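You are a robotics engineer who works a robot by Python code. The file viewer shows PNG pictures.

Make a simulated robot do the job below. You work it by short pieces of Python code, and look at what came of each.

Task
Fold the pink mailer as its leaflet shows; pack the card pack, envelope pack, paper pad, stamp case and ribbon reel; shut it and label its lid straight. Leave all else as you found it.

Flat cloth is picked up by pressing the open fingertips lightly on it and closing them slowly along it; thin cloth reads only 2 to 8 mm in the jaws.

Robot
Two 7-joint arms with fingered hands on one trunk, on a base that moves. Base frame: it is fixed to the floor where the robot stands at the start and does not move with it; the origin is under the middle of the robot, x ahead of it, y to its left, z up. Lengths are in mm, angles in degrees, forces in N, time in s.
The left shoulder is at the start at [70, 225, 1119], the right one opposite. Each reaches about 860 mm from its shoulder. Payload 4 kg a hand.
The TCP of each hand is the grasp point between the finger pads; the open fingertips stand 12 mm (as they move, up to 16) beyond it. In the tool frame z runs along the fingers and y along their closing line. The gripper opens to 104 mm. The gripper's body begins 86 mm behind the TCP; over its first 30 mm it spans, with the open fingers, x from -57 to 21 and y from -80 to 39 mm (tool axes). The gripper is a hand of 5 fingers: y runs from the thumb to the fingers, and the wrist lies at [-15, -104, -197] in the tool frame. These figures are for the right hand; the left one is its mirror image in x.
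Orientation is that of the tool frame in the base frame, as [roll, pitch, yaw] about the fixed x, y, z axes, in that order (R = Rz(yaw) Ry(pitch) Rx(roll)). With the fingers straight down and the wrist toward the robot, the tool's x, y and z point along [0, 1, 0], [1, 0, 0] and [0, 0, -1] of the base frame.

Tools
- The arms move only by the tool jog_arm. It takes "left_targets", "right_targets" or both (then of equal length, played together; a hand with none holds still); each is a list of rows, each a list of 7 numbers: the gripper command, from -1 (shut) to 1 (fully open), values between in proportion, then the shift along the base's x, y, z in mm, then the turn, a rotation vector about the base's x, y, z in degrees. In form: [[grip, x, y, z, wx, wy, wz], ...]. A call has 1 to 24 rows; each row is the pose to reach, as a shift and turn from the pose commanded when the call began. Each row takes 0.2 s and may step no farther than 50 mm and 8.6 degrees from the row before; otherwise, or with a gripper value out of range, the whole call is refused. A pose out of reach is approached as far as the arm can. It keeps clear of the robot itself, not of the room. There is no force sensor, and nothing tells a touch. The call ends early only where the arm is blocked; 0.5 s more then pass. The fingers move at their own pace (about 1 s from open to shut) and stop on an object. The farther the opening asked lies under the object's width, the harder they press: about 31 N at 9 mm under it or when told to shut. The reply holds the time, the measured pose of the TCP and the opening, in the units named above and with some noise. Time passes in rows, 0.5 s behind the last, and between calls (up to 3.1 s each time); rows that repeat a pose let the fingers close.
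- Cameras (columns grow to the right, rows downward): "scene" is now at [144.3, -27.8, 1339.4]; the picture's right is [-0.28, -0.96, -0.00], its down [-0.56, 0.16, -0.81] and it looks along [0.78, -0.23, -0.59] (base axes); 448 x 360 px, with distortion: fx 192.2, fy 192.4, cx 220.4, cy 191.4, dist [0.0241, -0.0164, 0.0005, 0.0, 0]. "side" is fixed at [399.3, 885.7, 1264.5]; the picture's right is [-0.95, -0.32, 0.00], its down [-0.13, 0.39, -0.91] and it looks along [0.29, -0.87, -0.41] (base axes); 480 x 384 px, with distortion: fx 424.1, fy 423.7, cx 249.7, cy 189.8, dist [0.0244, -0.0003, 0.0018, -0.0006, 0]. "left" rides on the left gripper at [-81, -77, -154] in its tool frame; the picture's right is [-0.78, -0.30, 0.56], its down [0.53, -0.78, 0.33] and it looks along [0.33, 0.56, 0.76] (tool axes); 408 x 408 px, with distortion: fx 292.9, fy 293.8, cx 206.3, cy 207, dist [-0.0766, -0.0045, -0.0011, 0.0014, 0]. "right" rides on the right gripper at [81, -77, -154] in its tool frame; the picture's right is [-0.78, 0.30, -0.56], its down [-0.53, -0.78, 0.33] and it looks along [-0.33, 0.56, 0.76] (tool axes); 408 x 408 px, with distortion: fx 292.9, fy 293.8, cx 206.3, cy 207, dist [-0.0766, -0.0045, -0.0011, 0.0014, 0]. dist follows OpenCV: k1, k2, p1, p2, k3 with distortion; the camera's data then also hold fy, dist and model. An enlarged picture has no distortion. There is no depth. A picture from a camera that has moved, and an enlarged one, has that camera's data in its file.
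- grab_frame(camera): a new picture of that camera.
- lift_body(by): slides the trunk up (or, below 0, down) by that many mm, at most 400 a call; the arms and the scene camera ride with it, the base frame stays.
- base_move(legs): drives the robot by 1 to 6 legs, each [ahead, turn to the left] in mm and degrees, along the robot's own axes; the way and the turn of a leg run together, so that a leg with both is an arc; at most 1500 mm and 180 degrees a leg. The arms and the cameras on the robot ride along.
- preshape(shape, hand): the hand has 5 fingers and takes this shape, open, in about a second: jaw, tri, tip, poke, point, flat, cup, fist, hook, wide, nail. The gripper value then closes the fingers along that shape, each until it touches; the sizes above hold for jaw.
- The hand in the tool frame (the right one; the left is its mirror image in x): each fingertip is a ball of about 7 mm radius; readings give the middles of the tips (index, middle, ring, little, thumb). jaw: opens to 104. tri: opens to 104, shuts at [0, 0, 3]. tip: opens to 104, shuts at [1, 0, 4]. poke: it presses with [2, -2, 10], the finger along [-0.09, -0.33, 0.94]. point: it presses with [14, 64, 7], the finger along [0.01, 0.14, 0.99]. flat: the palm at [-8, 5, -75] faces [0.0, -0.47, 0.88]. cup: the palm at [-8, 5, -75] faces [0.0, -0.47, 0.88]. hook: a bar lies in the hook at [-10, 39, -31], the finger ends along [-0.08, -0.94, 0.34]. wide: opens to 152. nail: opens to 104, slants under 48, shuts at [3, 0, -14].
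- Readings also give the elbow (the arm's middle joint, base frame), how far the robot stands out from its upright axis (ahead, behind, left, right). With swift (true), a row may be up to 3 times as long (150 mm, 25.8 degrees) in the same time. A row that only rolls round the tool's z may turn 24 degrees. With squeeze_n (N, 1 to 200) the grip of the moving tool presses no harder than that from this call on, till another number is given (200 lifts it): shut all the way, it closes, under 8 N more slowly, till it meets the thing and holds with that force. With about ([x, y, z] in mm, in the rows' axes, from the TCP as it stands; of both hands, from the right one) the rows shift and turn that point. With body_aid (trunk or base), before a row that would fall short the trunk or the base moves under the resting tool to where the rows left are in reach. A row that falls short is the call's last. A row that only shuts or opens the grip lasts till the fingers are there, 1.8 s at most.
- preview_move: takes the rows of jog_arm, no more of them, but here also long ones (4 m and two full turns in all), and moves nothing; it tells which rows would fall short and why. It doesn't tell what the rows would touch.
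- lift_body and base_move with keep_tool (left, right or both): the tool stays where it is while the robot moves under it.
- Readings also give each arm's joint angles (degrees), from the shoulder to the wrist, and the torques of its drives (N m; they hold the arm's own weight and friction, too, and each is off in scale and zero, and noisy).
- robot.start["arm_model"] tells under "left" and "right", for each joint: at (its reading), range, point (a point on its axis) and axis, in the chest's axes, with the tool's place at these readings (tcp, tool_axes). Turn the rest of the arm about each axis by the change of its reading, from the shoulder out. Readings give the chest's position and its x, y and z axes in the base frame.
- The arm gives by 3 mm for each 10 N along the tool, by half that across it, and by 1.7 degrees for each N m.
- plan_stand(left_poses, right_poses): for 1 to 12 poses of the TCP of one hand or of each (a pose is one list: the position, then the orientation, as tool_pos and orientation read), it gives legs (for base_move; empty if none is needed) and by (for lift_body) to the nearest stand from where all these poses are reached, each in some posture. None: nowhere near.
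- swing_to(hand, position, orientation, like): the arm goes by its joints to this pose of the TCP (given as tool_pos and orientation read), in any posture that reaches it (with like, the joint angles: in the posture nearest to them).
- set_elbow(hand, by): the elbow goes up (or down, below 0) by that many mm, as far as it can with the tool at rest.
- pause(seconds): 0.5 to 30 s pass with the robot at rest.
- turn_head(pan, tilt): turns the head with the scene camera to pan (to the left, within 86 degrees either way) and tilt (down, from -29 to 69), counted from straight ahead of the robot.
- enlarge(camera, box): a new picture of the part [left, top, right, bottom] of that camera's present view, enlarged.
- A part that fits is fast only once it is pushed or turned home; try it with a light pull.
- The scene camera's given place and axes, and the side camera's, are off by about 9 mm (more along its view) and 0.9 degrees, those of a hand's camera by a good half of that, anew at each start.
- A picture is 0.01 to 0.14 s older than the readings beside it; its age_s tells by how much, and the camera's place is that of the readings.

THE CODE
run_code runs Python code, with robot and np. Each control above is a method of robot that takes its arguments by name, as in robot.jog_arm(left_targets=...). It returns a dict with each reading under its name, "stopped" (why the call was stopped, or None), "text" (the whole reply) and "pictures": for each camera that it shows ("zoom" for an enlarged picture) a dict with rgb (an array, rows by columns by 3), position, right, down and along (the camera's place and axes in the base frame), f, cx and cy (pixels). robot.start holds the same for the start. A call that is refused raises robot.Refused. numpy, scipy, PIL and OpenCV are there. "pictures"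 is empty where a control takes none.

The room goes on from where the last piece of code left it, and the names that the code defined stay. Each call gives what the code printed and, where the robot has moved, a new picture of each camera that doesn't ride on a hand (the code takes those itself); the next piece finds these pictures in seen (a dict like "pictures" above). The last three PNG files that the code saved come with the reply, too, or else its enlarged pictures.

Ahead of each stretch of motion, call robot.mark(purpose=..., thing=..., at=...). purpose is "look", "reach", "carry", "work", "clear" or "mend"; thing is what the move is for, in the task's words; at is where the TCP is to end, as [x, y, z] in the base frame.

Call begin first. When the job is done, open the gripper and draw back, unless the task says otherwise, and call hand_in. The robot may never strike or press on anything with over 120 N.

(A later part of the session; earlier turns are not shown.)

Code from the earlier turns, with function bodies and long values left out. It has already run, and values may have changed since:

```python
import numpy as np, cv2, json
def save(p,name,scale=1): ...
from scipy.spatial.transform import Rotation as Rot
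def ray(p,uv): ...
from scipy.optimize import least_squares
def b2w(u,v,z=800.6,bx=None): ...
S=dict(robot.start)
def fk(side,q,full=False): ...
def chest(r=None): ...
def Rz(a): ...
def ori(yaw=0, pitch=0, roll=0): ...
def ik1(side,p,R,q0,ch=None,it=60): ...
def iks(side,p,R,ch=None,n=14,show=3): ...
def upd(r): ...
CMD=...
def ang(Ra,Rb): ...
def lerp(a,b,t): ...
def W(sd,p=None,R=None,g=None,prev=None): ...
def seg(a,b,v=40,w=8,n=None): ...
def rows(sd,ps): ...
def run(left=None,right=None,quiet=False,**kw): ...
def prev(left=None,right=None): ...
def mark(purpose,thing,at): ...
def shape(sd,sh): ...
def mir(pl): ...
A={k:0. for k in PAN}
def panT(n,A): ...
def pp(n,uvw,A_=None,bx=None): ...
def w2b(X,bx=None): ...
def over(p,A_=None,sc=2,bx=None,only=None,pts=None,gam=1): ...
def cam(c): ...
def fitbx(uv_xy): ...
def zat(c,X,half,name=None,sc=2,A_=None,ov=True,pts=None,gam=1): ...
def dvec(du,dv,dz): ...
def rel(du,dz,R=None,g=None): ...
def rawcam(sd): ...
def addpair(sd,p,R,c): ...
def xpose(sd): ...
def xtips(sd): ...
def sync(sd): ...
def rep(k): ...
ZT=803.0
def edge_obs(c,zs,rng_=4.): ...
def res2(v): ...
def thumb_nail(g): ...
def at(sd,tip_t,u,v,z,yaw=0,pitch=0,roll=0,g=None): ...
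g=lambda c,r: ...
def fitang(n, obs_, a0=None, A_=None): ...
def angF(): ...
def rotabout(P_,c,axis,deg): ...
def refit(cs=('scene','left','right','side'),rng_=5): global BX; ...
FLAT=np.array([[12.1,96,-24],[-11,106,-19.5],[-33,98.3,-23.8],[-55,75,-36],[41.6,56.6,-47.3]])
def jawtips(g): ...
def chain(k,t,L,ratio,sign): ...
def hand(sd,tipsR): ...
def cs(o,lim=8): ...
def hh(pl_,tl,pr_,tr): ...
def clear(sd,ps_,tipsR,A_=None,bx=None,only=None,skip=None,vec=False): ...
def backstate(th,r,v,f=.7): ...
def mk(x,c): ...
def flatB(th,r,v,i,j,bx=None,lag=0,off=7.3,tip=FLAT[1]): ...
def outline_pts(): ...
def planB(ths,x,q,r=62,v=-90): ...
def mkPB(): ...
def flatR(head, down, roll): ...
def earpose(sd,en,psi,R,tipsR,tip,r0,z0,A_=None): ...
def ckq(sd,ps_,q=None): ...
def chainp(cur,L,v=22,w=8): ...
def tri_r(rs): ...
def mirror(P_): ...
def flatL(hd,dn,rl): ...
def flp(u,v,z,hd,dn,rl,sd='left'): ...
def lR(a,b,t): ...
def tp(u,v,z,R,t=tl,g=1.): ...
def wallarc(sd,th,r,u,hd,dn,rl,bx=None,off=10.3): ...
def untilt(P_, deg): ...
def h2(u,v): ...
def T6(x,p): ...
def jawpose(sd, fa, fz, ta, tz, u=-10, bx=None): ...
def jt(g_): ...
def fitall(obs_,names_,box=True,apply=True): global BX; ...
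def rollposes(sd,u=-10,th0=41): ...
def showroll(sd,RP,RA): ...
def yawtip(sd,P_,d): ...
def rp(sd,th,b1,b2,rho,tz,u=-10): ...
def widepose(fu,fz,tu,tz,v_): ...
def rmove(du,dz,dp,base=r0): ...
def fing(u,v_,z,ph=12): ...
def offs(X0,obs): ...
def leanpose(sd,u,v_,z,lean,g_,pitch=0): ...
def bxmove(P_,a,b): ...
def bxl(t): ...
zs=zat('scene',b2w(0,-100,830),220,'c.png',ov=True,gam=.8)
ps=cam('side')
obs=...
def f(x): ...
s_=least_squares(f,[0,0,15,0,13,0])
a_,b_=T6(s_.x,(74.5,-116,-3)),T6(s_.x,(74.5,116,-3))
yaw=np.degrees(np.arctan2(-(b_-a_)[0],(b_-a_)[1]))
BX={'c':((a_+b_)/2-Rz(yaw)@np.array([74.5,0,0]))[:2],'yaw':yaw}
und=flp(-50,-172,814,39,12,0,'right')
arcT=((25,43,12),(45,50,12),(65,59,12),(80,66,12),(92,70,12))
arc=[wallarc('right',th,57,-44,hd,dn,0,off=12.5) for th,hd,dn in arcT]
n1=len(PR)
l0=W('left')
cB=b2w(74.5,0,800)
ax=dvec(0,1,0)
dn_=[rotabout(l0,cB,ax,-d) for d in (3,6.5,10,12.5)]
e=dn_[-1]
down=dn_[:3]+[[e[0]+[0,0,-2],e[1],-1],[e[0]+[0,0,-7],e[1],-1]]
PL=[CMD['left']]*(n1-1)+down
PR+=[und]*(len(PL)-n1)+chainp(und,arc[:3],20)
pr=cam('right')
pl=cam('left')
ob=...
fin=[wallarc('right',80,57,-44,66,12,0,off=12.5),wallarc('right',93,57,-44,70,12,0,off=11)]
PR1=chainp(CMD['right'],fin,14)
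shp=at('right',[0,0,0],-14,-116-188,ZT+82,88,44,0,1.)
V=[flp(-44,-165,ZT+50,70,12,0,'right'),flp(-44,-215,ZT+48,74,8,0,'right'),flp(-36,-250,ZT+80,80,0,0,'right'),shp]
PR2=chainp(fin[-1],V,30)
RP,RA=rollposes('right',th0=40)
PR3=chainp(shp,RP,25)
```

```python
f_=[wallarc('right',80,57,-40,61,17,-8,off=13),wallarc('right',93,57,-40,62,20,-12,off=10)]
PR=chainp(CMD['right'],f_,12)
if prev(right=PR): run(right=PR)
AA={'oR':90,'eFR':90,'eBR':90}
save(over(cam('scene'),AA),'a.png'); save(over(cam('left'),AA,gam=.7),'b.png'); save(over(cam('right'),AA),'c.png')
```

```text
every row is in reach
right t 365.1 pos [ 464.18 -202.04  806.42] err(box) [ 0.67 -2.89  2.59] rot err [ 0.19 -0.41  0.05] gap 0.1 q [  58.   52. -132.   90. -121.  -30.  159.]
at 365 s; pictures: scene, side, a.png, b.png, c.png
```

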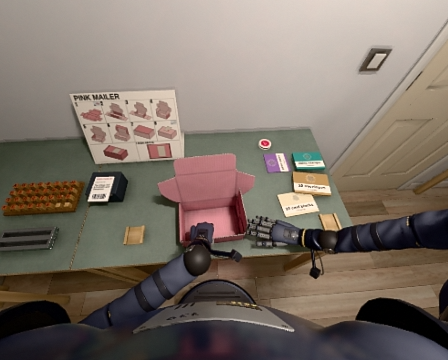

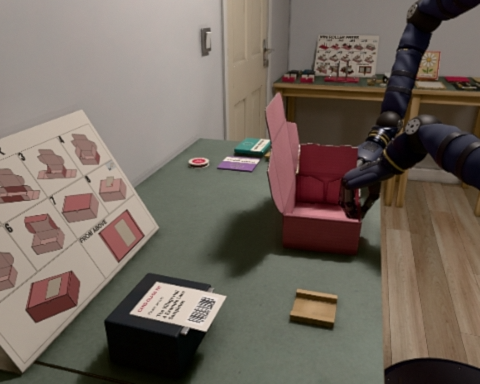

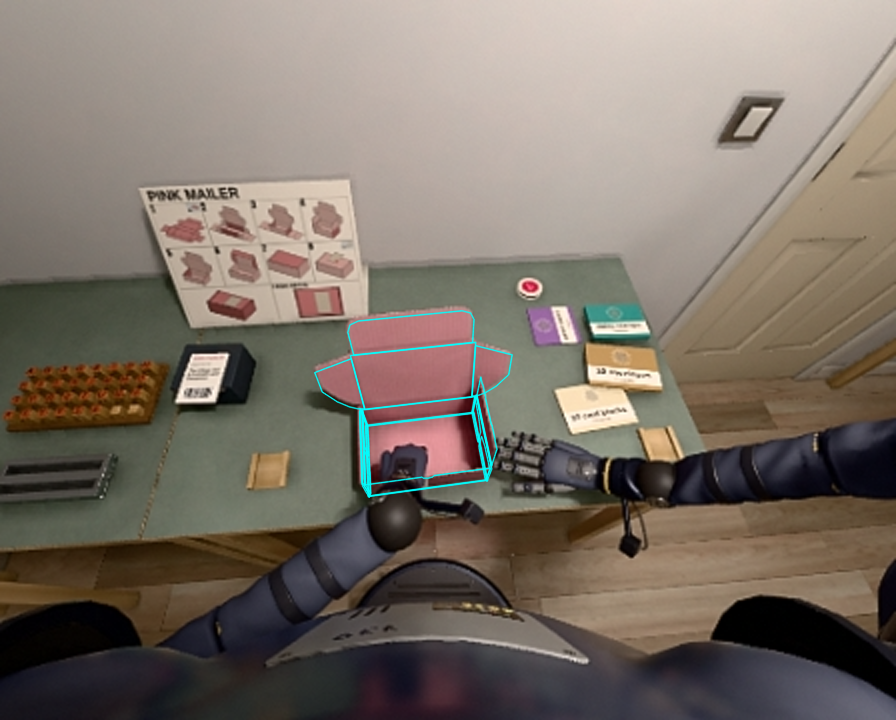

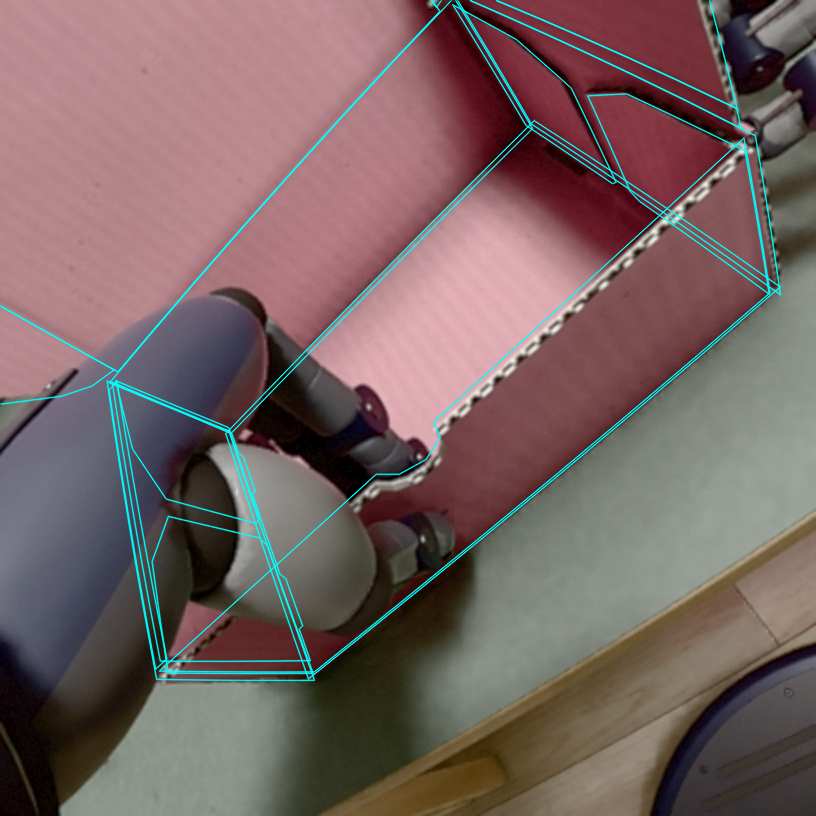

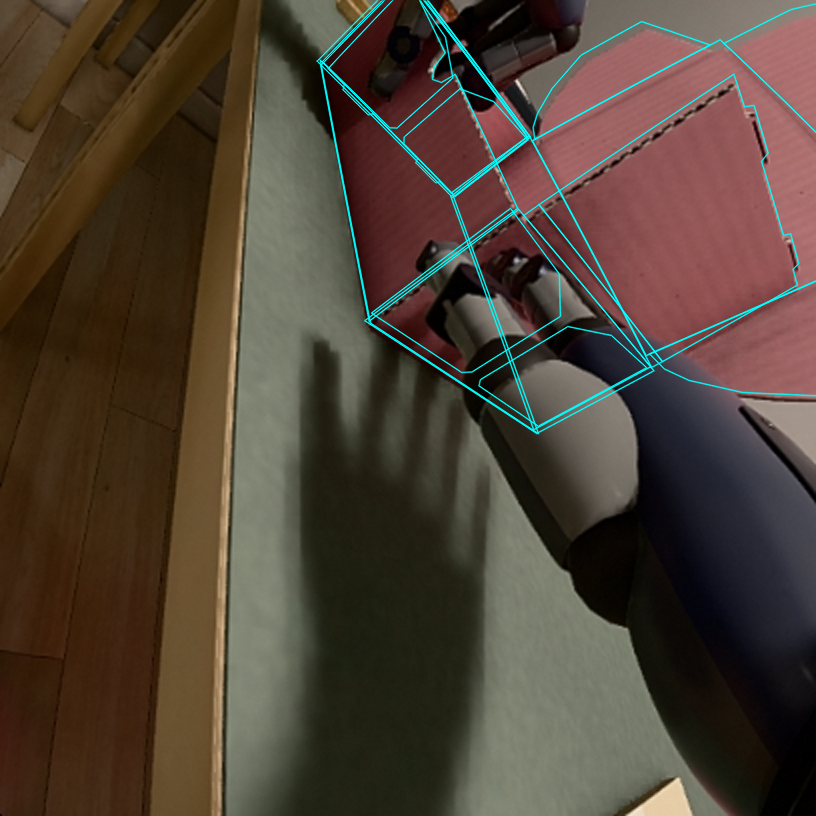

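```python
A['oR']=90
p=zat('scene',b2w(0,0,850),330,'a.png')
p2=zat('side',b2w(0,-50,850),330,'b.png')
pr=cam('right'); pl=cam('left')
save(np.hstack([over(pl,only=[]),over(pr,only=[])]),'c.png')
print({k:S[k] for k in S if 'text' not in k})
```

```text
-25.9, -72.1, 56.5], 'left_joint torques': [-0.37, 0.93, -1.06, 0.68, 0.89, -0.38, -0.36], 'left_elbow': [160.4, 302.3, 1038.2], 'right_tool_pos': [463.8, -201.5, 806.5], 'right_orientation': [160.0, 11.6, 163.1], 'right_finger_gap': 0.1, 'right_shape': 'flat', 'right_fingertips': [[11.6, 98.1, -26.8], [-10.2, 104.8, -19.2], [-33.3, 98.0, -24.3], [-54.5, 72.3, -32.5], [39.4, 56.8, -47.7]], 'right_joint angles': [57.8, 52.5, -132.2, 90.4, -121.3, -29.5, 159.1], 'right_joint torques': [9.45, -0.28, 3.67, 4.25, -0.33, -1.45, 0.09], 'right_elbow': [349.9, -479.4, 1236.7], 'trunk travel left (down, up)': [-855.0, 85.0], 'robot x, y, heading': [110.7, -0.9, -0.6], 'stands out': [420.0, 270.0, 373.0, 557.0], 'chest position': [108.8, -2.2, 1359.8], 'chest axes': [[1.0, -0.0082, 0.001], [0.0082, 1.0, 0.0013], [-0.001, -0.0013, 1.0]], 'head pan, tilt': [0.1, 60.1], 'pictures': {'scene': {'position': array([ 144.3,  -27.8, 1339.4]), 'right': array([-0.28, -0.96, -0.  ]), 'down': array([-0.56,  0.16, -0.81]), 'along': array([ 0.78, -0.23, -0.59]), 'f': 192.2, 'cx': 220.4, 'cy': 191.4, 'fy': 192.4, 'dist': array([ 0.02, -0.02,  0.  ,  0.  ,  0.  ]), 'model': 'radial', 'age_s': 0.029, 'rgb': array([[[188, 178, 170],
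        [192, 182, 173],
        [190, 179, 171],
        ...,
        [141, 124, 104],
        [139, 122, 102],
        [139, 123, 101]],

       [[190, 179, 171],
        [191, 180, 172],
        [190, 179, 171],
        ...,
        [140, 124, 103],
        [138, 122, 101],
        [139, 122, 100]],

       [[189, 178, 171],
        [191, 180, 172],
        [191, 180, 172],
        ...,
        [139, 123, 102],
        [138, 121, 100],
        [140, 124, 101]],

       ...,

       [[ 51,  46,  50],
        [ 50,  45,  49],
        [ 49,  45,  48],
        ...,
        [118, 100,  79],
        [117,  99,  78],
        [116,  98,  78]],

       [[ 55,  49,  52],
        [ 49,  44,  47],
        [ 48,  43,  46],
        ...,
        [118,  99,  78],
        [115,  96,  75],
        [114,  95,  74]],

       [[101,  93,  95],
        [ 95,  87,  89],
        [ 71,  65,  68],
        ...,
        [114,  96,  73],
        [112,  94,  70],
        [111,  92,  69]]], shape=(360, 448, 3), dtype=uint8)}, 'right': {'position': array([ 331.6, -376.6, 1093.5]), 'right': array([ 0.3 , -0.77,  0.56]), 'down': array([-0.78, -0.54, -0.33]), 'along': array([ 0.56, -0.34, -0.76]), 'f': 292.9, 'cx': 206.3, 'cy': 207.0, 'fy': 293.8, 'dist': array([-0.08, -0.  , -0.  ,  0.  ,  0.  ]), 'model': 'radial', 'age_s': 0.047, 'rgb': array([[[220, 148, 150],
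        [222, 151, 152],
        [223, 151, 153],
        ...,
        [174, 164, 153],
        [174, 165, 153],
        [174, 165, 153]],

       [[222, 149, 150],
        [221, 149, 150],
        [221, 149, 151],
        ...,
        [173, 162, 152],
        [174, 164, 153],
        [175, 165, 155]],

       [[225, 152, 154],
        [224, 150, 152],
        [223, 149, 152],
        ...,
        [174, 164, 153],
        [175, 164, 154],
        [175, 164, 155]],

       ...,

       [[ 94,  76,  58],
        [ 99,  80,  62],
        [ 99,  80,  62],
        ...,
        [  3,   1,   2],
        [  3,   1,   2],
        [  4,   1,   2]],

       [[ 96,  80,  62],
        [100,  82,  64],
        [ 98,  80,  61],
        ...,
        [  2,   0,   0],
        [  3,   1,   2],
        [  3,   0,   2]],

       [[ 20,   6,   0],
        [ 99,  82,  66],
        [ 96,  78,  60],
        ...,
        [  4,   2,   2],
        [  3,   0,   1],
        [  3,   0,   2]]], shape=(408, 408, 3), dtype=uint8)}, 'left': {'position': array([ 534. ,  -60.8, 1194.2]), 'right': array([-0.3 , -0.78, -0.56]), 'down': array([-0.78,  0.53, -0.33]), 'along': array([ 0.55,  0.33, -0.76]), 'f': 292.9, 'cx': 206.3, 'cy': 207.0, 'fy': 293.8, 'dist': array([-0.08, -0.  , -0.  ,  0.  ,  0.  ]), 'model': 'radial', 'age_s': 0.018, 'rgb': array([[[176, 171, 170],
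        [175, 170, 170],
        [175, 171, 171],
        ...,
        [110, 121, 109],
        [112, 122, 110],
        [112, 122, 110]],

       [[175, 171, 170],
        [176, 171, 170],
        [175, 171, 170],
        ...,
        [113, 123, 112],
        [113, 123, 112],
        [113, 123, 112]],

       [[177, 172, 171],
        [176, 171, 169],
        [177, 172, 170],
        ...,
        [111, 121, 110],
        [112, 122, 111],
        [112, 122, 111]],

       ...,

       [[ 12,   3,   6],
        [ 12,   2,   6],
        [ 13,   3,   7],
        ...,
        [213, 151, 160],
        [210, 148, 157],
        [208, 147, 156]],

       [[ 10,   4,   5],
        [ 11,   3,   6],
        [ 11,   2,   6],
        ...,
        [212, 150, 158],
        [211, 149, 158],
        [209, 148, 156]],

       [[  5,   0,   1],
        [ 10,   3,   6],
        [ 10,   2,   6],
        ...,
        [213, 150, 158],
        [212, 150, 158],
        [210, 149, 157]]], shape=(408, 408, 3), dtype=uint8)}, 'side': {'position': array([ 399.3,  885.7, 1264.5]), 'right': array([-0.95, -0.32,  0.  ]), 'down': array([-0.13,  0.39, -0.91]), 'along': array([ 0.29, -0.87, -0.41]), 'f': 424.1, 'cx': 249.7, 'cy': 189.8, 'fy': 423.7, 'dist': array([ 0.02, -0.  ,  0.  , -0.  ,  0.  ]), 'model': 'radial', 'age_s': 0.063, 'rgb': array([[[166, 153, 150],
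        [164, 153, 149],
        [164, 153, 148],
        ...,
        [ 30,  28,  39],
        [ 29,  26,  38],
        [ 24,  21,  34]],

       [[164, 153, 149],
        [164, 153, 148],
        [165, 155, 149],
        ...,
        [ 22,  18,  30],
        [ 20,  16,  28],
        [ 15,  12,  25]],

       [[163, 154, 149],
        [163, 153, 147],
        [164, 153, 147],
        ...,
        [ 15,  10,  22],
        [ 14,   9,  20],
        [ 12,   7,  19]],

       ...,

       [[ 77,  82,  69],
        [ 77,  82,  69],
        [ 78,  82,  69],
        ...,
        [ 24,  19,  22],
        [ 25,  20,  22],
        [ 24,  19,  21]],

       [[ 79,  84,  71],
        [ 78,  83,  70],
        [ 80,  84,  71],
        ...,
        [ 25,  21,  23],
        [ 24,  21,  22],
        [ 25,  21,  22]],

       [[ 79,  84,  71],
        [ 77,  81,  69],
        [ 77,  83,  70],
        ...,
        [ 27,  23,  24],
        [ 24,  21,  22],
        [ 26,  22,  22]]], shape=(384, 480, 3), dtype=uint8)}}, 'arm_model': {'left': {'at': [67.24, -1.85, -32.83, 87.67, 15.79, -113.78, 36.37], 'range': [[-66.0, 170.0], [-23.0, 147.0], [-147.0, 147.0], [2.0, 144.0], [-164.0, 164.0], [-115.0, 115.0], [-172.0, 172.0]], 'point': [[69.8, 155.2, 0.1], [69.8, 225.2, 0.0], [161.1, 222.0, -38.2], [380.2, 203.7, -111.9], [432.7, 149.6, -44.3], [505.6, 35.3, 117.1], [538.7, 35.3, 73.2]], 'axis': [[0.0, -1.0, 0.0002], [0.3867, 0.0001, 0.9222], [-0.9217, 0.0323, 0.3865], [-0.2347, -0.8399, -0.4893], [-0.346, 0.5426, -0.7654], [-0.4729, -0.8054, -0.3572], [-0.6021, -0.0006, 0.7985]], 'slides': [False, False, False, False, False, False, False], 'tcp': [610.1, 20.4, -80.1], 'tool_axes': [[-0.0007, 1.0, 0.0002], [1.0, 0.0007, 0.0003], [0.0003, 0.0002, -1.0]]}, 'right': {'at': [-7.65, 146.35, -38.21,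 122.87, 62.43, 8.11, 69.05], 'range': [[-66.0, 170.0], [-23.0, 147.0], [-147.0, 147.0], [2.0, 144.0], [-164.0, 164.0], [-115.0, 115.0], [-172.0, 172.0]], 'point': [[69.8, -154.8, 0.1], [69.8, -224.8, 0.1], [80.8, -279.7, 81.8], [121.0, -417.9, 263.5], [186.0, -445.9, 191.1], [303.1, -473.7, 18.1], [336.2, -473.7, -25.8]], 'axis': [[0.0, -1.0, 0.0002], [-0.9911, 0.0, 0.133], [0.1107, -0.554, 0.8251], [0.6709, 0.6542, 0.3492], [0.5557, -0.1319, -0.8208], [0.7457, -0.3574, 0.5623], [0.602, -0.0001, -0.7985]], 'slides': [False, False, False, False, False, False, False], 'tcp': [407.6, -458.7, -179.1], 'tool_axes': [[0.0, 1.0, -0.0001], [1.0, 0.0, 0.0003], [0.0003, -0.0001, -1.0]]}}, "left joints allow a turn about the tool's z of": [290.0, -50.0], 'stopped (right hand)': 'the arm was blocked; the commanded pose is now the measured one', "right joints allow a turn about the tool's z of": [260.0, -40.0]}
at 365 s; pictures: a.png, b.png, c.png
```

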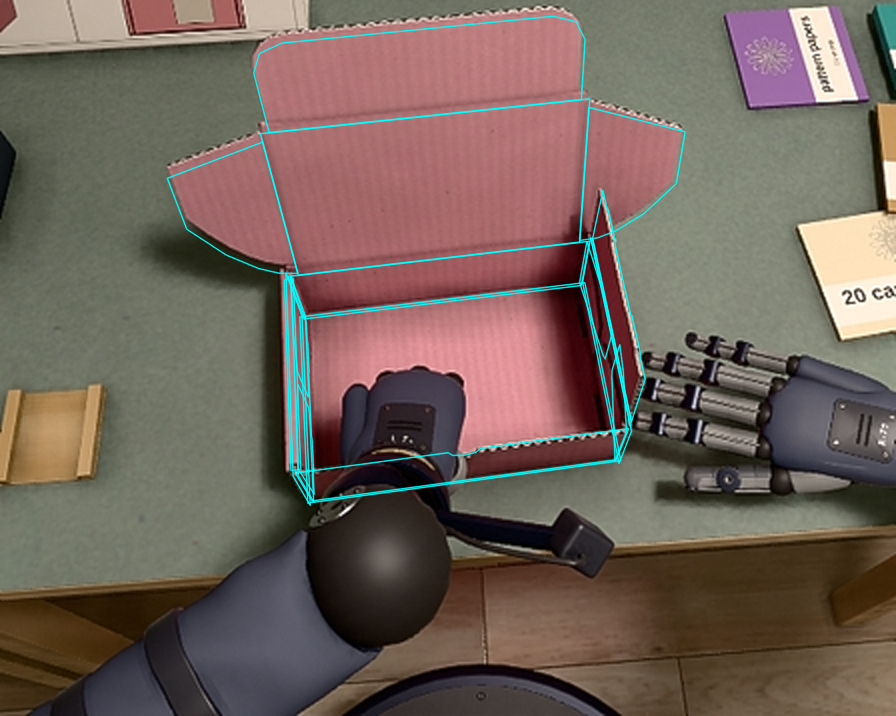

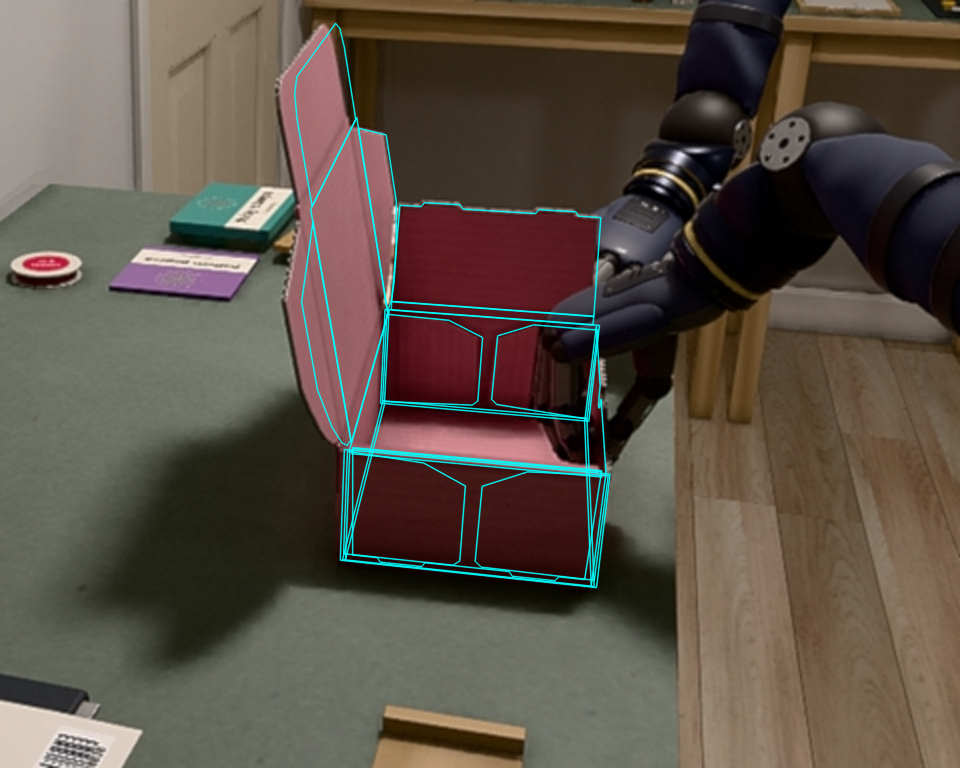

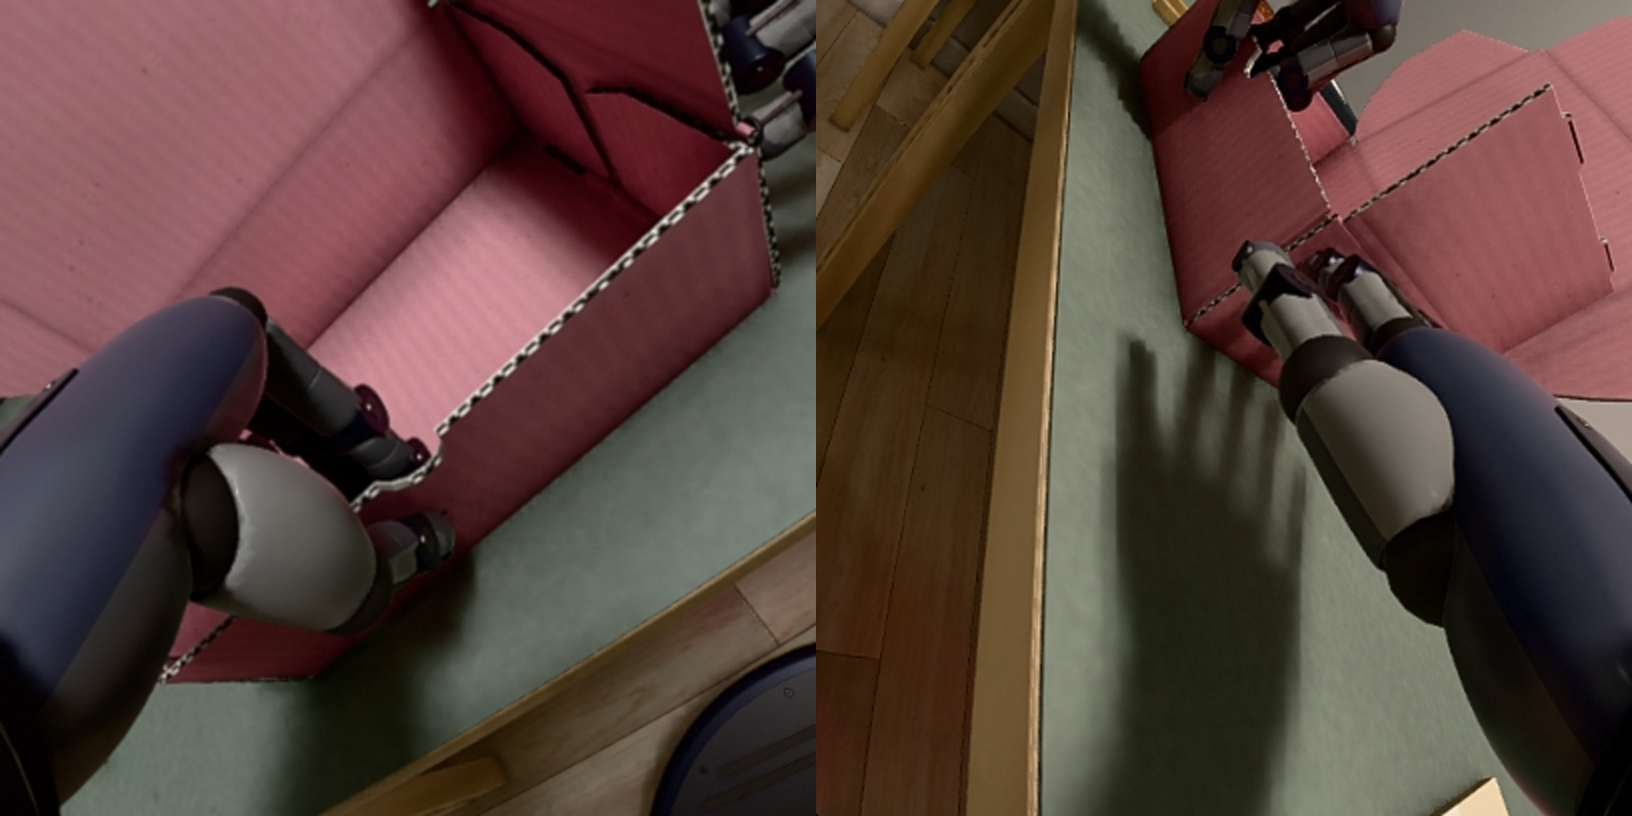

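```python
print(np.round(S['left_joint angles']),S['left_tool_pos'],CMD['left'][0],CMD['right'][0])
print('shp',np.round(shp[0]),np.round(w2b(shp[0])),np.round(shp[1],2))
A['oR']=39
RP,RA=rollposes('right',-10,39)
showroll('right',RP,RA)
r1=flp(-40,-215,ZT+78,62,20,-12,'right')
print('cur tip',np.round(w2b(CMD['right'][0]+CMD['right'][1]@FLAT[1])))
for P_ in [r1,flp(-40,-260,ZT+110,62,20,-12,'right'),flp(-40,-290,ZT+200,62,20,-12,'right'),flp(-40,-290,ZT+260,62,20,-12,'right')]:
    print(np.round(P_[0]),ckq('right',[P_]),cs(clear('right',P_,FLAT,{'oR':39}),25))
```

```text
[ -6.  16. -53. 111. -26. -72.  56.] [440.7, 25.9, 844.8] [438.15  28.15 839.75] [ 463.17 -199.26  803.83]
shp [ 539. -288.  885.] [ -14. -304.   82.] [[-1.   -0.06 -0.06]
 [-0.09  0.72  0.69]
 [ 0.    0.69 -0.72]]
39 0.0 g-0.03 pitch 57 f [   1. -236.   79.] t [ -10. -273.   25.] iR:0(middle)
54 6.0 g0.55 pitch 58 f [   1. -200.  110.] t [ -10. -252.   30.] iR:0(middletip)
66 15.0 g0.81 pitch 59 f [   1. -166.  129.] t [ -10. -224.   36.] iR:0(middletip)
78 27.0 g0.89 pitch 60 f [   1. -125.  137.] t [ -10. -183.   40.] iR:0(middletip)
86 38.0 g0.81 pitch 60 f [  1. -93. 135.] t [ -10. -150.   41.] iR:0(middletip)
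90 48.0 g0.67 pitch 60 f [  1. -72. 127.] t [ -10. -125.   40.] eFR:3(thumbtip) oR:-0(thumbtip) iR:-2(middletip)
90 68.0 g0.56 pitch 47 f [  1. -58. 109.] t [ -10. -125.   40.] eFR:3(thumbtip) oR:0(thumbtip) iR:-1(middletip)
90 90.0 g0.38 pitch 33 f [  1. -51.  86.] t [ -10. -125.   40.] eFR:3(thumbtip) oR:-0(thumbtip) iR:-2(middletip)
90 112.0 g0.16 pitch 21 f [  1. -54.  63.] t [ -10. -125.   38.] eFR:3(thumbtip) oR:-0(thumbtip) iR:-1(middletip)
90 135.0 g-0.14 pitch 8 f [  1. -65.  43.] t [ -10. -125.   36.] eFR:3(thumbtip) oR:0(thumbtip) sR:7(thumb) iR:-1(middletip)
90 152.0 g-0.40 pitch 2 f [  1. -78.  34.] t [ -10. -125.   34.] eFR:3(thumbtip) oR:-0(thumbtip) sR:6(thumb) iR:-1(middletip)
90 166.0 g-0.61 pitch -1 f [  1. -90.  30.] t [ -10. -125.   32.] eFR:3(thumbtip) oR:0(thumbtip) sR:8(thumb) iR:-0(middletip)
90 180.0 g-0.82 pitch -2 f [   1. -101.   28.] t [ -10. -125.   30.] eFR:3(thumbtip) eBR:4(middletip) oR:-0(thumbtip) iR:-0(middletip)
cur tip [ -40. -122.   56.]
[ 475. -292.  826.] [(False, array([  69.,   56., -147.,   85., -130.,  -41.,  172.]))] iR:-7(indextip)
[ 480. -337.  858.] [(False, array([  72.,   64., -147.,   88., -135.,  -42.,  172.]))] iR:17(middletip)
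[ 484. -366.  948.] [(False, array([  82.,   78., -147.,   99., -142.,  -35.,  172.]))] 
[ 484. -366. 1008.] [(False, array([  89.,   84., -147.,  108., -144.,  -28.,  172.]))]
at 365 s; pictures: none, as the robot has not moved
```

```python
for hd,dn,rl in [(62,20,-12),(62,20,-25),(70,20,-25),(62,30,-25),(75,30,-20),(80,25,-30),(55,20,-20)]:
    L=[flp(-40,-200,ZT+54,(62+hd)/2,20,(rl-12)/2,'right'),flp(-40,-262,ZT+85,hd,dn,rl,'right'),flp(-40,-285,ZT+220,hd,dn,rl,'right')]
    pth=chainp(CMD['right'],L,30)
    c=ckq('right',pth)
    print((hd,dn,rl),[int(a) for a,_ in c],c[2][1],c[4][1],c[-1][1],np.round(pth[-1][0]), min(min(v[0] for v in clear('right',P_,FLAT,{'oR':39}).values()) for P_ in pth[2:]))
```

```text
(62, 20, -12) [1, 1, 1, 0, 0, 0, 0, 0, 0, 0, 0] [  62.   54. -141.   81. -130.  -40.  172.] [  68.   57. -147.   82. -131.  -44.  172.] [  85.   80. -147.  103. -143.  -32.  172.] [ 483. -362.  968.] -1.7872382399299216
(62, 20, -25) [1, 1, 1, 1, 1, 1, 1, 0, 0, 0, 0] [  61.   55. -139.   82. -130.  -40.  165.] [  66.   59. -142.   80. -136.  -43.  166.] [  88.   80. -147.   99. -152.  -37.  172.] [ 501. -367.  971.] 0.4330070773391519
(70, 20, -25) [1, 1, 1, 1, 1, 1, 0, 0, 0, 0, 0] [  63.   53. -142.   78. -134.  -42.  169.] [  68.   55. -146.   75. -141.  -49.  171.] [  86.   75. -147.   91. -156.  -45.  172.] [ 514. -367.  971.] 0.07852915227313062
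(62, 30, -25) [1, 1, 1, 1, 1, 0, 0, 0, 0, 0, 0] [  61.   55. -139.   82. -130.  -40.  165.] [  73.   61. -145.   88. -138.  -33.  167.] [  92.   83. -147.  108. -155.  -18.  172.] [ 498. -374.  988.] 0.4330070773391519
(75, 30, -20) [1, 1, 1, 0, 0, 0, 0, 0, 0, 0, 0] [  66.   50. -146.   76. -134.  -45.  172.] [  73.   57. -147.   82. -145.  -39.  172.] [  88.   75. -147.   97. -158.  -32.  172.] [ 514. -374.  986.] 0.6795763864163362
(80, 25, -30) [1, 1, 1, 1, 1, 0, 0, 0, 0, 0, 0, 0] [  64.   51. -142.   79. -135.  -41.  169.] [  69.   51. -147.   73. -143.  -48.  171.] [  88.   69. -147.   83. -164.  -52.  172.] [ 537. -369.  982.] -8.5
(55, 20, -20) [1, 1, 1, 1, 1, 1, 1, 0, 0, 0, 0] [  59.   57. -136.   84. -127.  -38.  163.] [  63.   62. -139.   85. -130.  -40.  165.] [  88.   85. -147.  106. -146.  -29.  172.] [ 483. -362.  970.] -1.3076509668260234
at 365 s; pictures: none, as the robot has not moved
```

```python
def swsim(sd,q0,q1,tips,A_=None,n=12):
    cp,cR=chest()
    for t in np.linspace(0,1,n+1):
        q=np.array(q0)*(1-t)+np.array(q1)*t; p,R,pts,_=fk(sd,q,True); P_=[cR@p+cp,cR@R,1]
        print('%.2f'%t,np.round(P_[0]),'el',np.round(cR@pts[3]+cp),cs(clear(sd,P_,tips,A_),70))
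L=[flp(-40,-200,ZT+54,58,20,-19,'right'),flp(-40,-262,ZT+85,52,20,-28,'right'),flp(-30,-275,ZT+215,45,20,-35,'right')]
pth=chainp(CMD['right'],L,30)
c=ckq('right',pth); print([int(a) for a,_ in c],c[-1][1],np.round(pth[-1][0]))
for P_ in pth: print(np.round(P_[0]),cs(clear('right',P_,FLAT,{'oR':39}),20))
prev(right=pth)
```

```text
[1, 1, 1, 1, 1, 1, 1, 1, 1, 1, 1] [  83.   92. -134.  113. -151.  -19.  169.] [ 494. -356.  972.]
[ 467. -226.  804.] eFR:20(middletip) oR:10(ringtip) sR:9(middle) iR:-11(palm)
[ 472. -252.  803.] oR:-5(indextip) sR:-6(indextip) iR:-9(ring)
[ 476. -279.  803.] oR:18(indextip) sR:12(indextip) iR:-0(index)
[ 479. -300.  815.] iR:4(ring)
[ 482. -322.  826.] iR:11(index)
[ 486. -343.  838.] iR:18(middletip)
[ 487. -345.  864.] iR:19(indextip)
[ 489. -348.  891.] 
[ 491. -351.  918.] 
[ 492. -353.  945.] 
[ 494. -356.  972.] 
every row is in reach
at 365 s; pictures: scene, side
```

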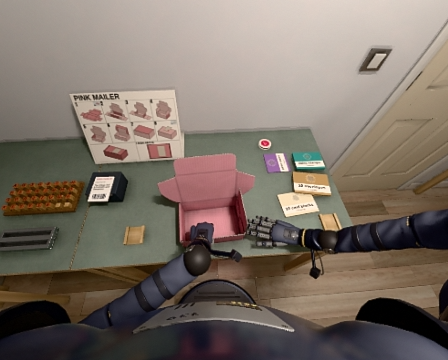

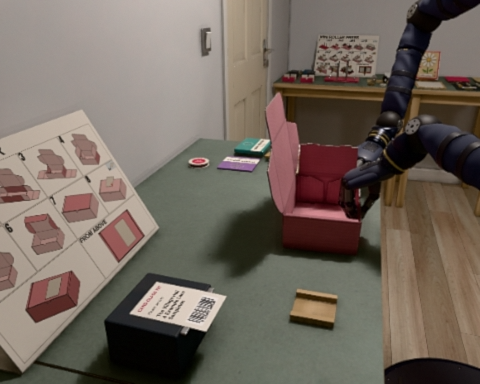

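```python
q0=c[-1][1]
for dp,pit in [((0,-60,90),50),((0,-60,60),57)]:
    R_=Rz(BX['yaw'])@ori(90,pit,0); p_=shp[0]+dp
    q1,ok=ik1('right',p_,R_,[49,40,-105,31,2,96,39]); print(ok,np.round(q1),p_)
    iks('right',p_,R_,n=30,show=6)
    swsim('right',q0,q1,jt(1.),{'oR':39})
print(np.round(RP[0][0]))
```

```text
True [  55.   48. -105.   34.    2.  108.   44.] [ 538.52 -347.96  975.  ]
   right margin 7 [ 52.  49. -96.  34.  -4. 108.  46.] elbow [ 358. -463. 1215.]
   right margin 7 [ 51.  49. -91.  34.  -7. 108.  48.] elbow [ 355. -463. 1211.]
   right margin 7 [ 50.  49. -88.  34.  -9. 108.  48.] elbow [ 353. -463. 1209.]
   right margin 6 [ 48.  49. -83.  34. -12. 109.  50.] elbow [ 350. -463. 1205.]
   right margin 6 [  61.   47. -122.   34.   15.  109.   40.] elbow [ 378. -457. 1233.]
   right margin 6 [ 45.  48. -73.  34. -19. 109.  52.] elbow [ 344. -462. 1197.]
0.00 [ 497. -351.  977.] el [ 175. -558. 1345.] 
0.08 [ 517. -420.  938.] el [ 196. -557. 1342.] 
0.17 [ 521. -482.  907.] el [ 217. -555. 1338.] things:69(indextip)
0.25 [ 511. -530.  884.] el [ 237. -552. 1332.] table:50(indextip) things:36(indextip)
0.33 [ 493. -559.  867.] el [ 256. -547. 1324.] table:26(indextip) things:12(indextip)
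0.42 [ 474. -567.  857.] el [ 274. -540. 1315.] table:13(indextip) things:5(indextip)
0.50 [ 458. -557.  853.] el [ 291. -533. 1304.] table:9(middletip) things:-2(middletip)
0.58 [ 449. -530.  854.] el [ 307. -524. 1293.] table:13(ringtip) things:-1(ringtip)
0.67 [ 450. -493.  863.] el [ 322. -514. 1280.] table:29(ringtip) things:15(ringtip)
0.75 [ 462. -449.  879.] el [ 335. -503. 1266.] table:59(ringtip) things:58(ringtip)
0.83 [ 483. -407.  903.] el [ 346. -490. 1252.] things:64(thumbtip)
0.92 [ 510. -372.  936.] el [ 356. -477. 1237.] 
1.00 [ 539. -348.  975.] el [ 364. -462. 1221.] 
False [ 47.  42. -94.  22.  -0. 115.  44.] [ 538.52 -347.96  945.  ]
   right none
0.00 [ 497. -351.  977.] el [ 175. -558. 1345.] 
0.08 [ 521. -426.  936.] el [ 199. -557. 1342.] 
0.17 [ 528. -493.  905.] el [ 222. -554. 1336.] things:65(indextip)
0.25 [ 521. -544.  882.] el [ 245. -549. 1328.] table:46(indextip) things:32(indextip)
0.33 [ 506. -574.  865.] el [ 266. -543. 1317.] table:22(indextip) things:17(indextip)
0.42 [ 487. -580.  854.] el [ 286. -535. 1305.] table:8(indextip) things:11(index)
0.50 [ 471. -566.  847.] el [ 303. -525. 1290.] table:1(middletip) things:-2(indextip)
0.58 [ 461. -533.  846.] el [ 319. -513. 1274.] table:3(ringtip) things:-7(ringtip)
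0.67 [ 461. -490.  852.] el [ 333. -500. 1257.] table:17(ringtip) things:3(ringtip)
0.75 [ 471. -441.  866.] el [ 344. -486. 1239.] table:47(ringtip) things:46(thumbtip)
0.83 [ 488. -396.  888.] el [ 353. -470. 1220.] table:60(thumbtip) things:46(thumbtip)
0.92 [ 510. -360.  918.] el [ 359. -453. 1201.] things:64(thumbtip)
1.00 [ 530. -338.  953.] el [ 363. -434. 1181.] 
[ 537. -244.  859.]
at 365 s; pictures: none, as the robot has not moved
```

```python
cp,cR=chest()
for dz in (0,-60,-110):
    ch=(cp+[0,0,dz],cR); q=np.array([49,40,-105,31,2,96,39.]); print('dz',dz)
    for P_ in [shp]+RP[::2]:
        q,ok=ik1('right',P_[0],P_[1],q,ch); print('  ',ok,np.round(q))
    ql,ok=ik1('left',CMD['left'][0],CMD['left'][1],S['left_joint angles'],ch); print('  left',ok,np.round(ql))
Pe=pth[-1]
print(np.round(Pe[1],2), 'angle to shp',ang(Pe[1],shp[1]))
def swq(sd,q0,q1,n=14):
    P=[]
    for t in np.linspace(0,1,n+1):
        q=np.array(q0)*(1-t)+np.array(q1)*t; p,R=fk(sd,q); P.append([cR@p+cp,cR@R,1])
    X=np.array([a[0] for a in P]); return P,np.linalg.norm(np.diff(X,axis=0),axis=1).sum(),X[:,2].min(),sum(ang(P[i][1],P[i+1][1]) for i in range(n))
for t in (0,.25,.5,.75,1):
    P_=lerp(Pe,[shp[0]+[0,-40,100],shp[1],1],t)
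    o=iks('right',P_[0],P_[1],n=60,show=0); o=[a for a in o if a[1][5]>0 and a[0]>6]
    best=sorted([(swq('right',q0,a[1])[1:],a[1]) for a in o],key=lambda a:a[0][0])[:3]
    print(t,np.round(P_[0]))
    for b,q in best: print('   ',np.round(b),np.round(q))
```

```text
dz 0
   True [  49.   40. -105.   31.    2.   96.   39.]
   False [  45.   35. -109.   31.   11.  101.   35.]
   True [  45.   29. -108.   28.   13.  101.   37.]
   True [  46.   30. -107.   44.   13.   87.   35.]
   True [  53.   34. -111.   61.    9.   65.   36.]
   True [  68.   35. -125.   81.   -1.   33.   49.]
   True [  80.   24. -141.   87.   -6.   15.   65.]
   True [  83.   21. -146.   87.   -6.   13.   68.]
  left True [ -6.  17. -53. 110. -26. -72.  57.]
dz -60
   True [  57.   52. -106.   53.   -0.   87.   44.]
   True [  47.   36. -103.   31.    8.  104.   40.]
   True [  51.   43. -103.   54.    8.   89.   41.]
   True [  51.   41. -103.   64.    9.   78.   39.]
   True [  57.   42. -107.   76.    3.   58.   43.]
   True [  74.   40. -123.   92.  -11.   30.   61.]
   True [  90.   28. -142.   97.  -18.   15.   80.]
   True [  92.   24. -146.   97.  -18.   12.   82.]
  left True [ -5.  16. -53. 121. -24. -82.  52.]
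dz -110
   True [  63.   59. -107.   65.   -2.   83.   49.]
   True [  54.   47. -104.   51.    7.   95.   43.]
   True [  56.   50. -104.   67.    8.   83.   44.]
   True [  56.   47. -103.   76.    9.   72.   42.]
   True [  62.   47. -107.   86.    3.   54.   47.]
   True [  82.   43. -125.   99.  -14.   29.   68.]
   True [  98.   29. -143.  104.  -21.   15.   87.]
   True [ 100.   26. -147.  104.  -22.   14.   91.]
  left True [ -3.  14. -53. 128. -23. -91.  47.]
[[-0.77  0.26  0.59]
 [ 0.35  0.94  0.04]
 [-0.54  0.23 -0.81]] angle to shp 55.90649556695386
0 [ 494. -356.  972.]
    [134. 938.  32.] [-55.  78.  11. 113. -14.  17.  27.]
    [137. 940.  29.] [-52.  75.  11. 113. -23.  18.  35.]
    [137. 940.  29.] [-52.  75.  11. 113. -24.  18.  35.]
0.25 [ 505. -349.  975.]
    [187. 926.  55.] [-28.  77.  -7. 102. -29.  37.  48.]
    [192. 925.  57.] [-27.  79. -10. 102. -25.  36.  45.]
    [195. 925.  57.] [-26.  79. -11. 102. -23.  36.  44.]
0.5 [ 516. -342.  978.]
    [251. 921.  80.] [ -8.  65. -14.  89. -43.  62.  63.]
    [255. 917.  81.] [ -5.  68. -19.  89. -38.  60.  60.]
    [262. 934.  77.] [-10.  56.  -1.  89. -55.  70.  70.]
0.75 [ 527. -335.  982.]
    [327. 919. 108.] [ 10.  56. -20.  74. -47.  84.  68.]
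    [329. 915. 108.] [ 11.  58. -25.  74. -43.  82.  67.]
    [330. 914. 108.] [ 11.  59. -25.  74. -43.  82.  66.]
1 [ 539. -328.  985.]
    [415. 923. 137.] [ 25.  47. -26.  54. -49. 103.  70.]
    [415. 926. 137.] [ 24.  46. -24.  54. -51. 104.  71.]
    [416. 916. 138.] [ 26.  49. -32.  54. -45. 101.  68.]
at 365 s; pictures: none, as the robot has not moved
```

```python
mark('clear','right side wall of the mailer',pth[-1][0])
ok=run(right=pth)
if ok:
    shape('right','jaw')
    q0=np.array(S['right_joint angles']); cp,cR=chest()
    Pe=CMD['right']; 
    for t in (.4,.55):
        P_=lerp(Pe,[shp[0]+[0,-40,100],shp[1],1],t)
        o=iks('right',P_[0],P_[1],n=80,show=0); o=[a for a in o if a[1][5]>0 and a[0]>10]
        best=sorted([(swq('right',q0,a[1])[1:],a[1]) for a in o],key=lambda a:a[0][0]-3*a[0][1])[:4]
        print(t,np.round(P_[0]))
        for b,q in best: print('   ',np.round(b),np.round(q))
p=zat('scene',b2w(0,-100,850),330,'a.png',A_={'oR':39})
p2=zat('side',b2w(0,-150,850),330,'b.png',A_={'oR':39})
```

```text
right t 368.0 pos [ 495.07 -356.76  974.79] err(box) [ 0.74 -1.05  3.2 ] rot err [-0.05 -0.22  0.04] gap 96.2 q [  77.   92. -128.  113. -152.  -19.  170.]
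0.4 [ 512. -345.  977.]
    [333. 971.  65.] [-12.  39.  18.  94. -76.  81.  78.]
    [282. 952.  64.] [-15.  47.  11.  94. -67.  72.  75.]
    [355. 974.  66.] [-11.  36.  20.  94. -80.  84.  78.]
    [226. 928.  66.] [-17.  62.  -2.  94. -50.  59.  66.]
0.55 [ 519. -340.  979.]
    [328. 962.  82.] [ -5.  41.  12.  86. -72.  87.  77.]
    [327. 962.  82.] [ -5.  41.  12.  86. -72.  87.  77.]
    [365. 974.  83.] [ -3.  35.  18.  86. -78.  94.  79.]
    [322. 959.  82.] [ -5.  42.  11.  86. -71.  86.  77.]
at 369 s; pictures: scene, side, a.png, b.png
```

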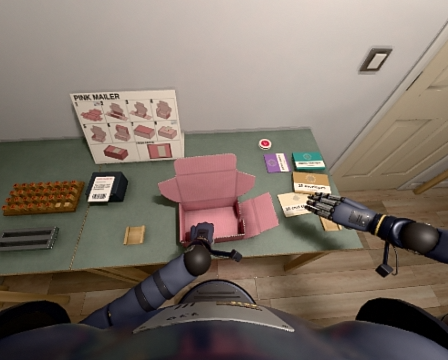

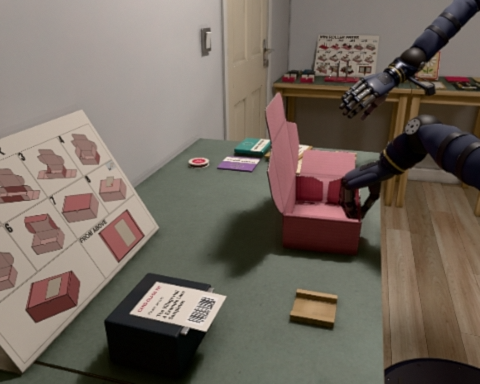

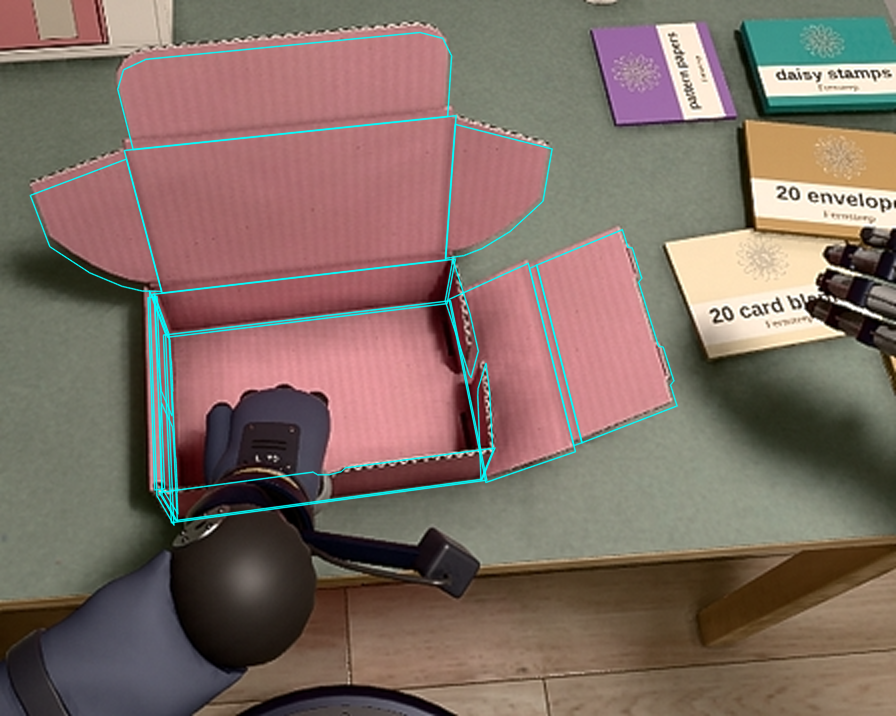

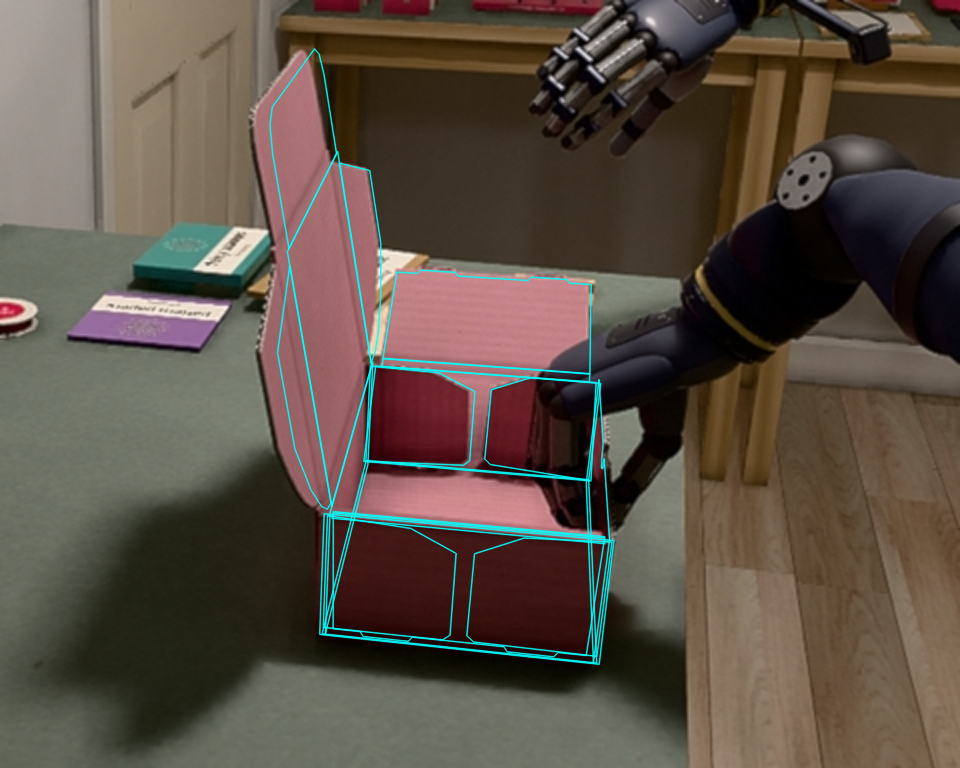

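```python
A['oR']=40.5
P_=lerp(Pe,[shp[0]+[0,-40,100],shp[1],1],.4)
q1,ok=ik1('right',P_[0],P_[1],[-15,50,8,94,-64,69,73]); print(ok,np.round(q1))
swsim('right',q0,q1,jt(1.),n=10)
Ps,_,_,_=swq('right',q0,q1)
print([hh(CMD['left'],jt(-1),a,jt(1.)) for a in Ps[::2]])
RP,RA=rollposes('right',-10,40)
for dz in (-80,):
    ch=(cp+[0,0,dz],cR); q=q1.copy(); print('dz',dz)
    for X_ in [[P_[0]+[0,0,dz],P_[1]],shp]+RP[::2]:
        q,ok=ik1('right',X_[0],X_[1],q,ch); print('  ',ok,np.round(q), np.round(cR@fk('right',q,True)[2][3]+ch[0]))
SWP=P_
```

```text
True [-16.  50.   9.  94. -64.  69.  73.]
0.00 [ 494. -357.  974.] el [ 173. -557. 1347.] 
0.10 [ 538. -371.  974.] el [ 198. -556. 1341.] 
0.20 [ 574. -374.  973.] el [ 218. -553. 1328.] 
0.30 [ 597. -369.  968.] el [ 234. -548. 1309.] 
0.40 [ 610. -357.  962.] el [ 243. -542. 1286.] 
0.50 [ 611. -344.  954.] el [ 245. -535. 1260.] 
0.60 [ 603. -330.  948.] el [ 238. -526. 1233.] iR:64(indextip)
0.70 [ 588. -320.  946.] el [ 224. -516. 1207.] iR:54(indextip)
0.80 [ 567. -317.  950.] el [ 202. -506. 1185.] iR:57(indextip)
0.90 [ 542. -325.  960.] el [ 172. -495. 1166.] 
1.00 [ 512. -345.  977.] el [ 137. -483. 1154.] 
['246(camera-index)', '283(camera-index)', '296(camera-palm)', '289(camera-camera)', '283(camera-palm)', '267(camera-index)', '252(camera-index)', '253(camera-index)']
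dz -80
   True [-16.  50.   9.  94. -64.  69.  73.] [ 137. -483. 1074.]
   True [ 21.  41. -20.  58. -56. 100.  72.] [ 282. -441. 1051.]
   True [ 26.  31. -23.  41. -53. 109.  64.] [ 316. -392. 1030.]
   True [ 18.  31. -21.  59. -50.  99.  73.] [ 282. -389. 1012.]
   True [ 15.  26. -22.  69. -52.  90.  76.] [ 269. -366.  995.]
   True [ 14.  29. -27.  80. -63.  78.  83.] [ 265. -377.  999.]
   True [ 21.  35. -40.  95. -86.  67. 105.] [ 289. -405. 1025.]
   True [  28.   35.  -50.  100. -105.   69.  123.] [ 318. -405. 1040.]
   True [  29.   35.  -52.  100. -108.   70.  125.] [ 322. -406. 1043.]
at 369 s; pictures: none, as the robot has not moved
```

```python
mark('reach','right inner panel of the mailer',SWP[0])
r=upd(robot.swing_to(hand='right',position=[float(x) for x in SWP[0]],orientation=[float(x) for x in Rot.from_matrix(SWP[1]).as_euler('xyz',degrees=True)],like=[float(x) for x in q1]))
print(r['text'][:300])
CMD['right']=[SWP[0].copy(),SWP[1].copy(),1.]
rep('right'); rep('left')
if not r.get('stopped'):
    c0=chest()[0]
    r=upd(robot.lift_body(by=-80,keep_tool='left')); print(r['text'][:200]); print(chest()[0]-c0)
    CMD['right'][0]=CMD['right'][0]+[0,0,-80]
    rep('right'); rep('left')
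p=zat('scene',b2w(0,-100,850),300,'a.png')
p2=zat('side',b2w(0,-150,850),300,'b.png')
```

```text
time_s: 373.3
left_tool_pos: [440.7, 26.0, 844.7]
left_orientation: [179.3, -0.1, 87.2]
left_finger_gap: 0.3
left_shape: jaw
left_fingertips: [[-5.9, 3.7, 5.4], [10.3, 3.3, 4.0], [27.5, -0.1, -0.4], [41.9, 1.8, -11.9], [-1.3, -7.9, 1.7]]
left_joint angles: [-6.1, 16.4, -53.2, 111.1, -25.9, -72.1, 56
right t 373.3 pos [ 512.88 -344.09  978.33] err(box) [1.01 0.46 1.37] rot err [ 0.18 -0.07 -0.17] gap 97.2 q [-16.  50.  10.  95. -64.  69.  73.]
left t 373.3 pos [440.37  24.44 846.22] err(box) [ 1.76 -3.95  6.48] rot err [-0.62 -0.62 -0.12] gap 0.3 q [ -6.  16. -53. 111. -26. -72.  57.]
time_s: 375.7
left_tool_pos: [440.7, 25.8, 844.5]
left_orientation: [179.3, -0.1, 87.2]
left_finger_gap: 0.3
left_shape: jaw
left_fingertips: [[-5.9, 3.7, 5.4], [11.3, 2.9, 3.9], [27.5, -0.1, -0.4], [
[  1.2   0.5 -79.2]
right t 375.7 pos [ 511.51 -344.6   896.2 ] err(box) [-0.4   0.12 -0.76] rot err [ 0.04  0.05 -0.07] gap 97.2 q [-16.  50.   9.  95. -64.  69.  73.]
left t 375.7 pos [440.38  24.32 845.89] err(box) [ 1.75 -4.08  6.14] rot err [-0.62 -0.69 -0.07] gap 0.3 q [ -4.  15. -53. 124. -24. -86.  50.]
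at 377 s; pictures: scene, side, a.png, b.png
```

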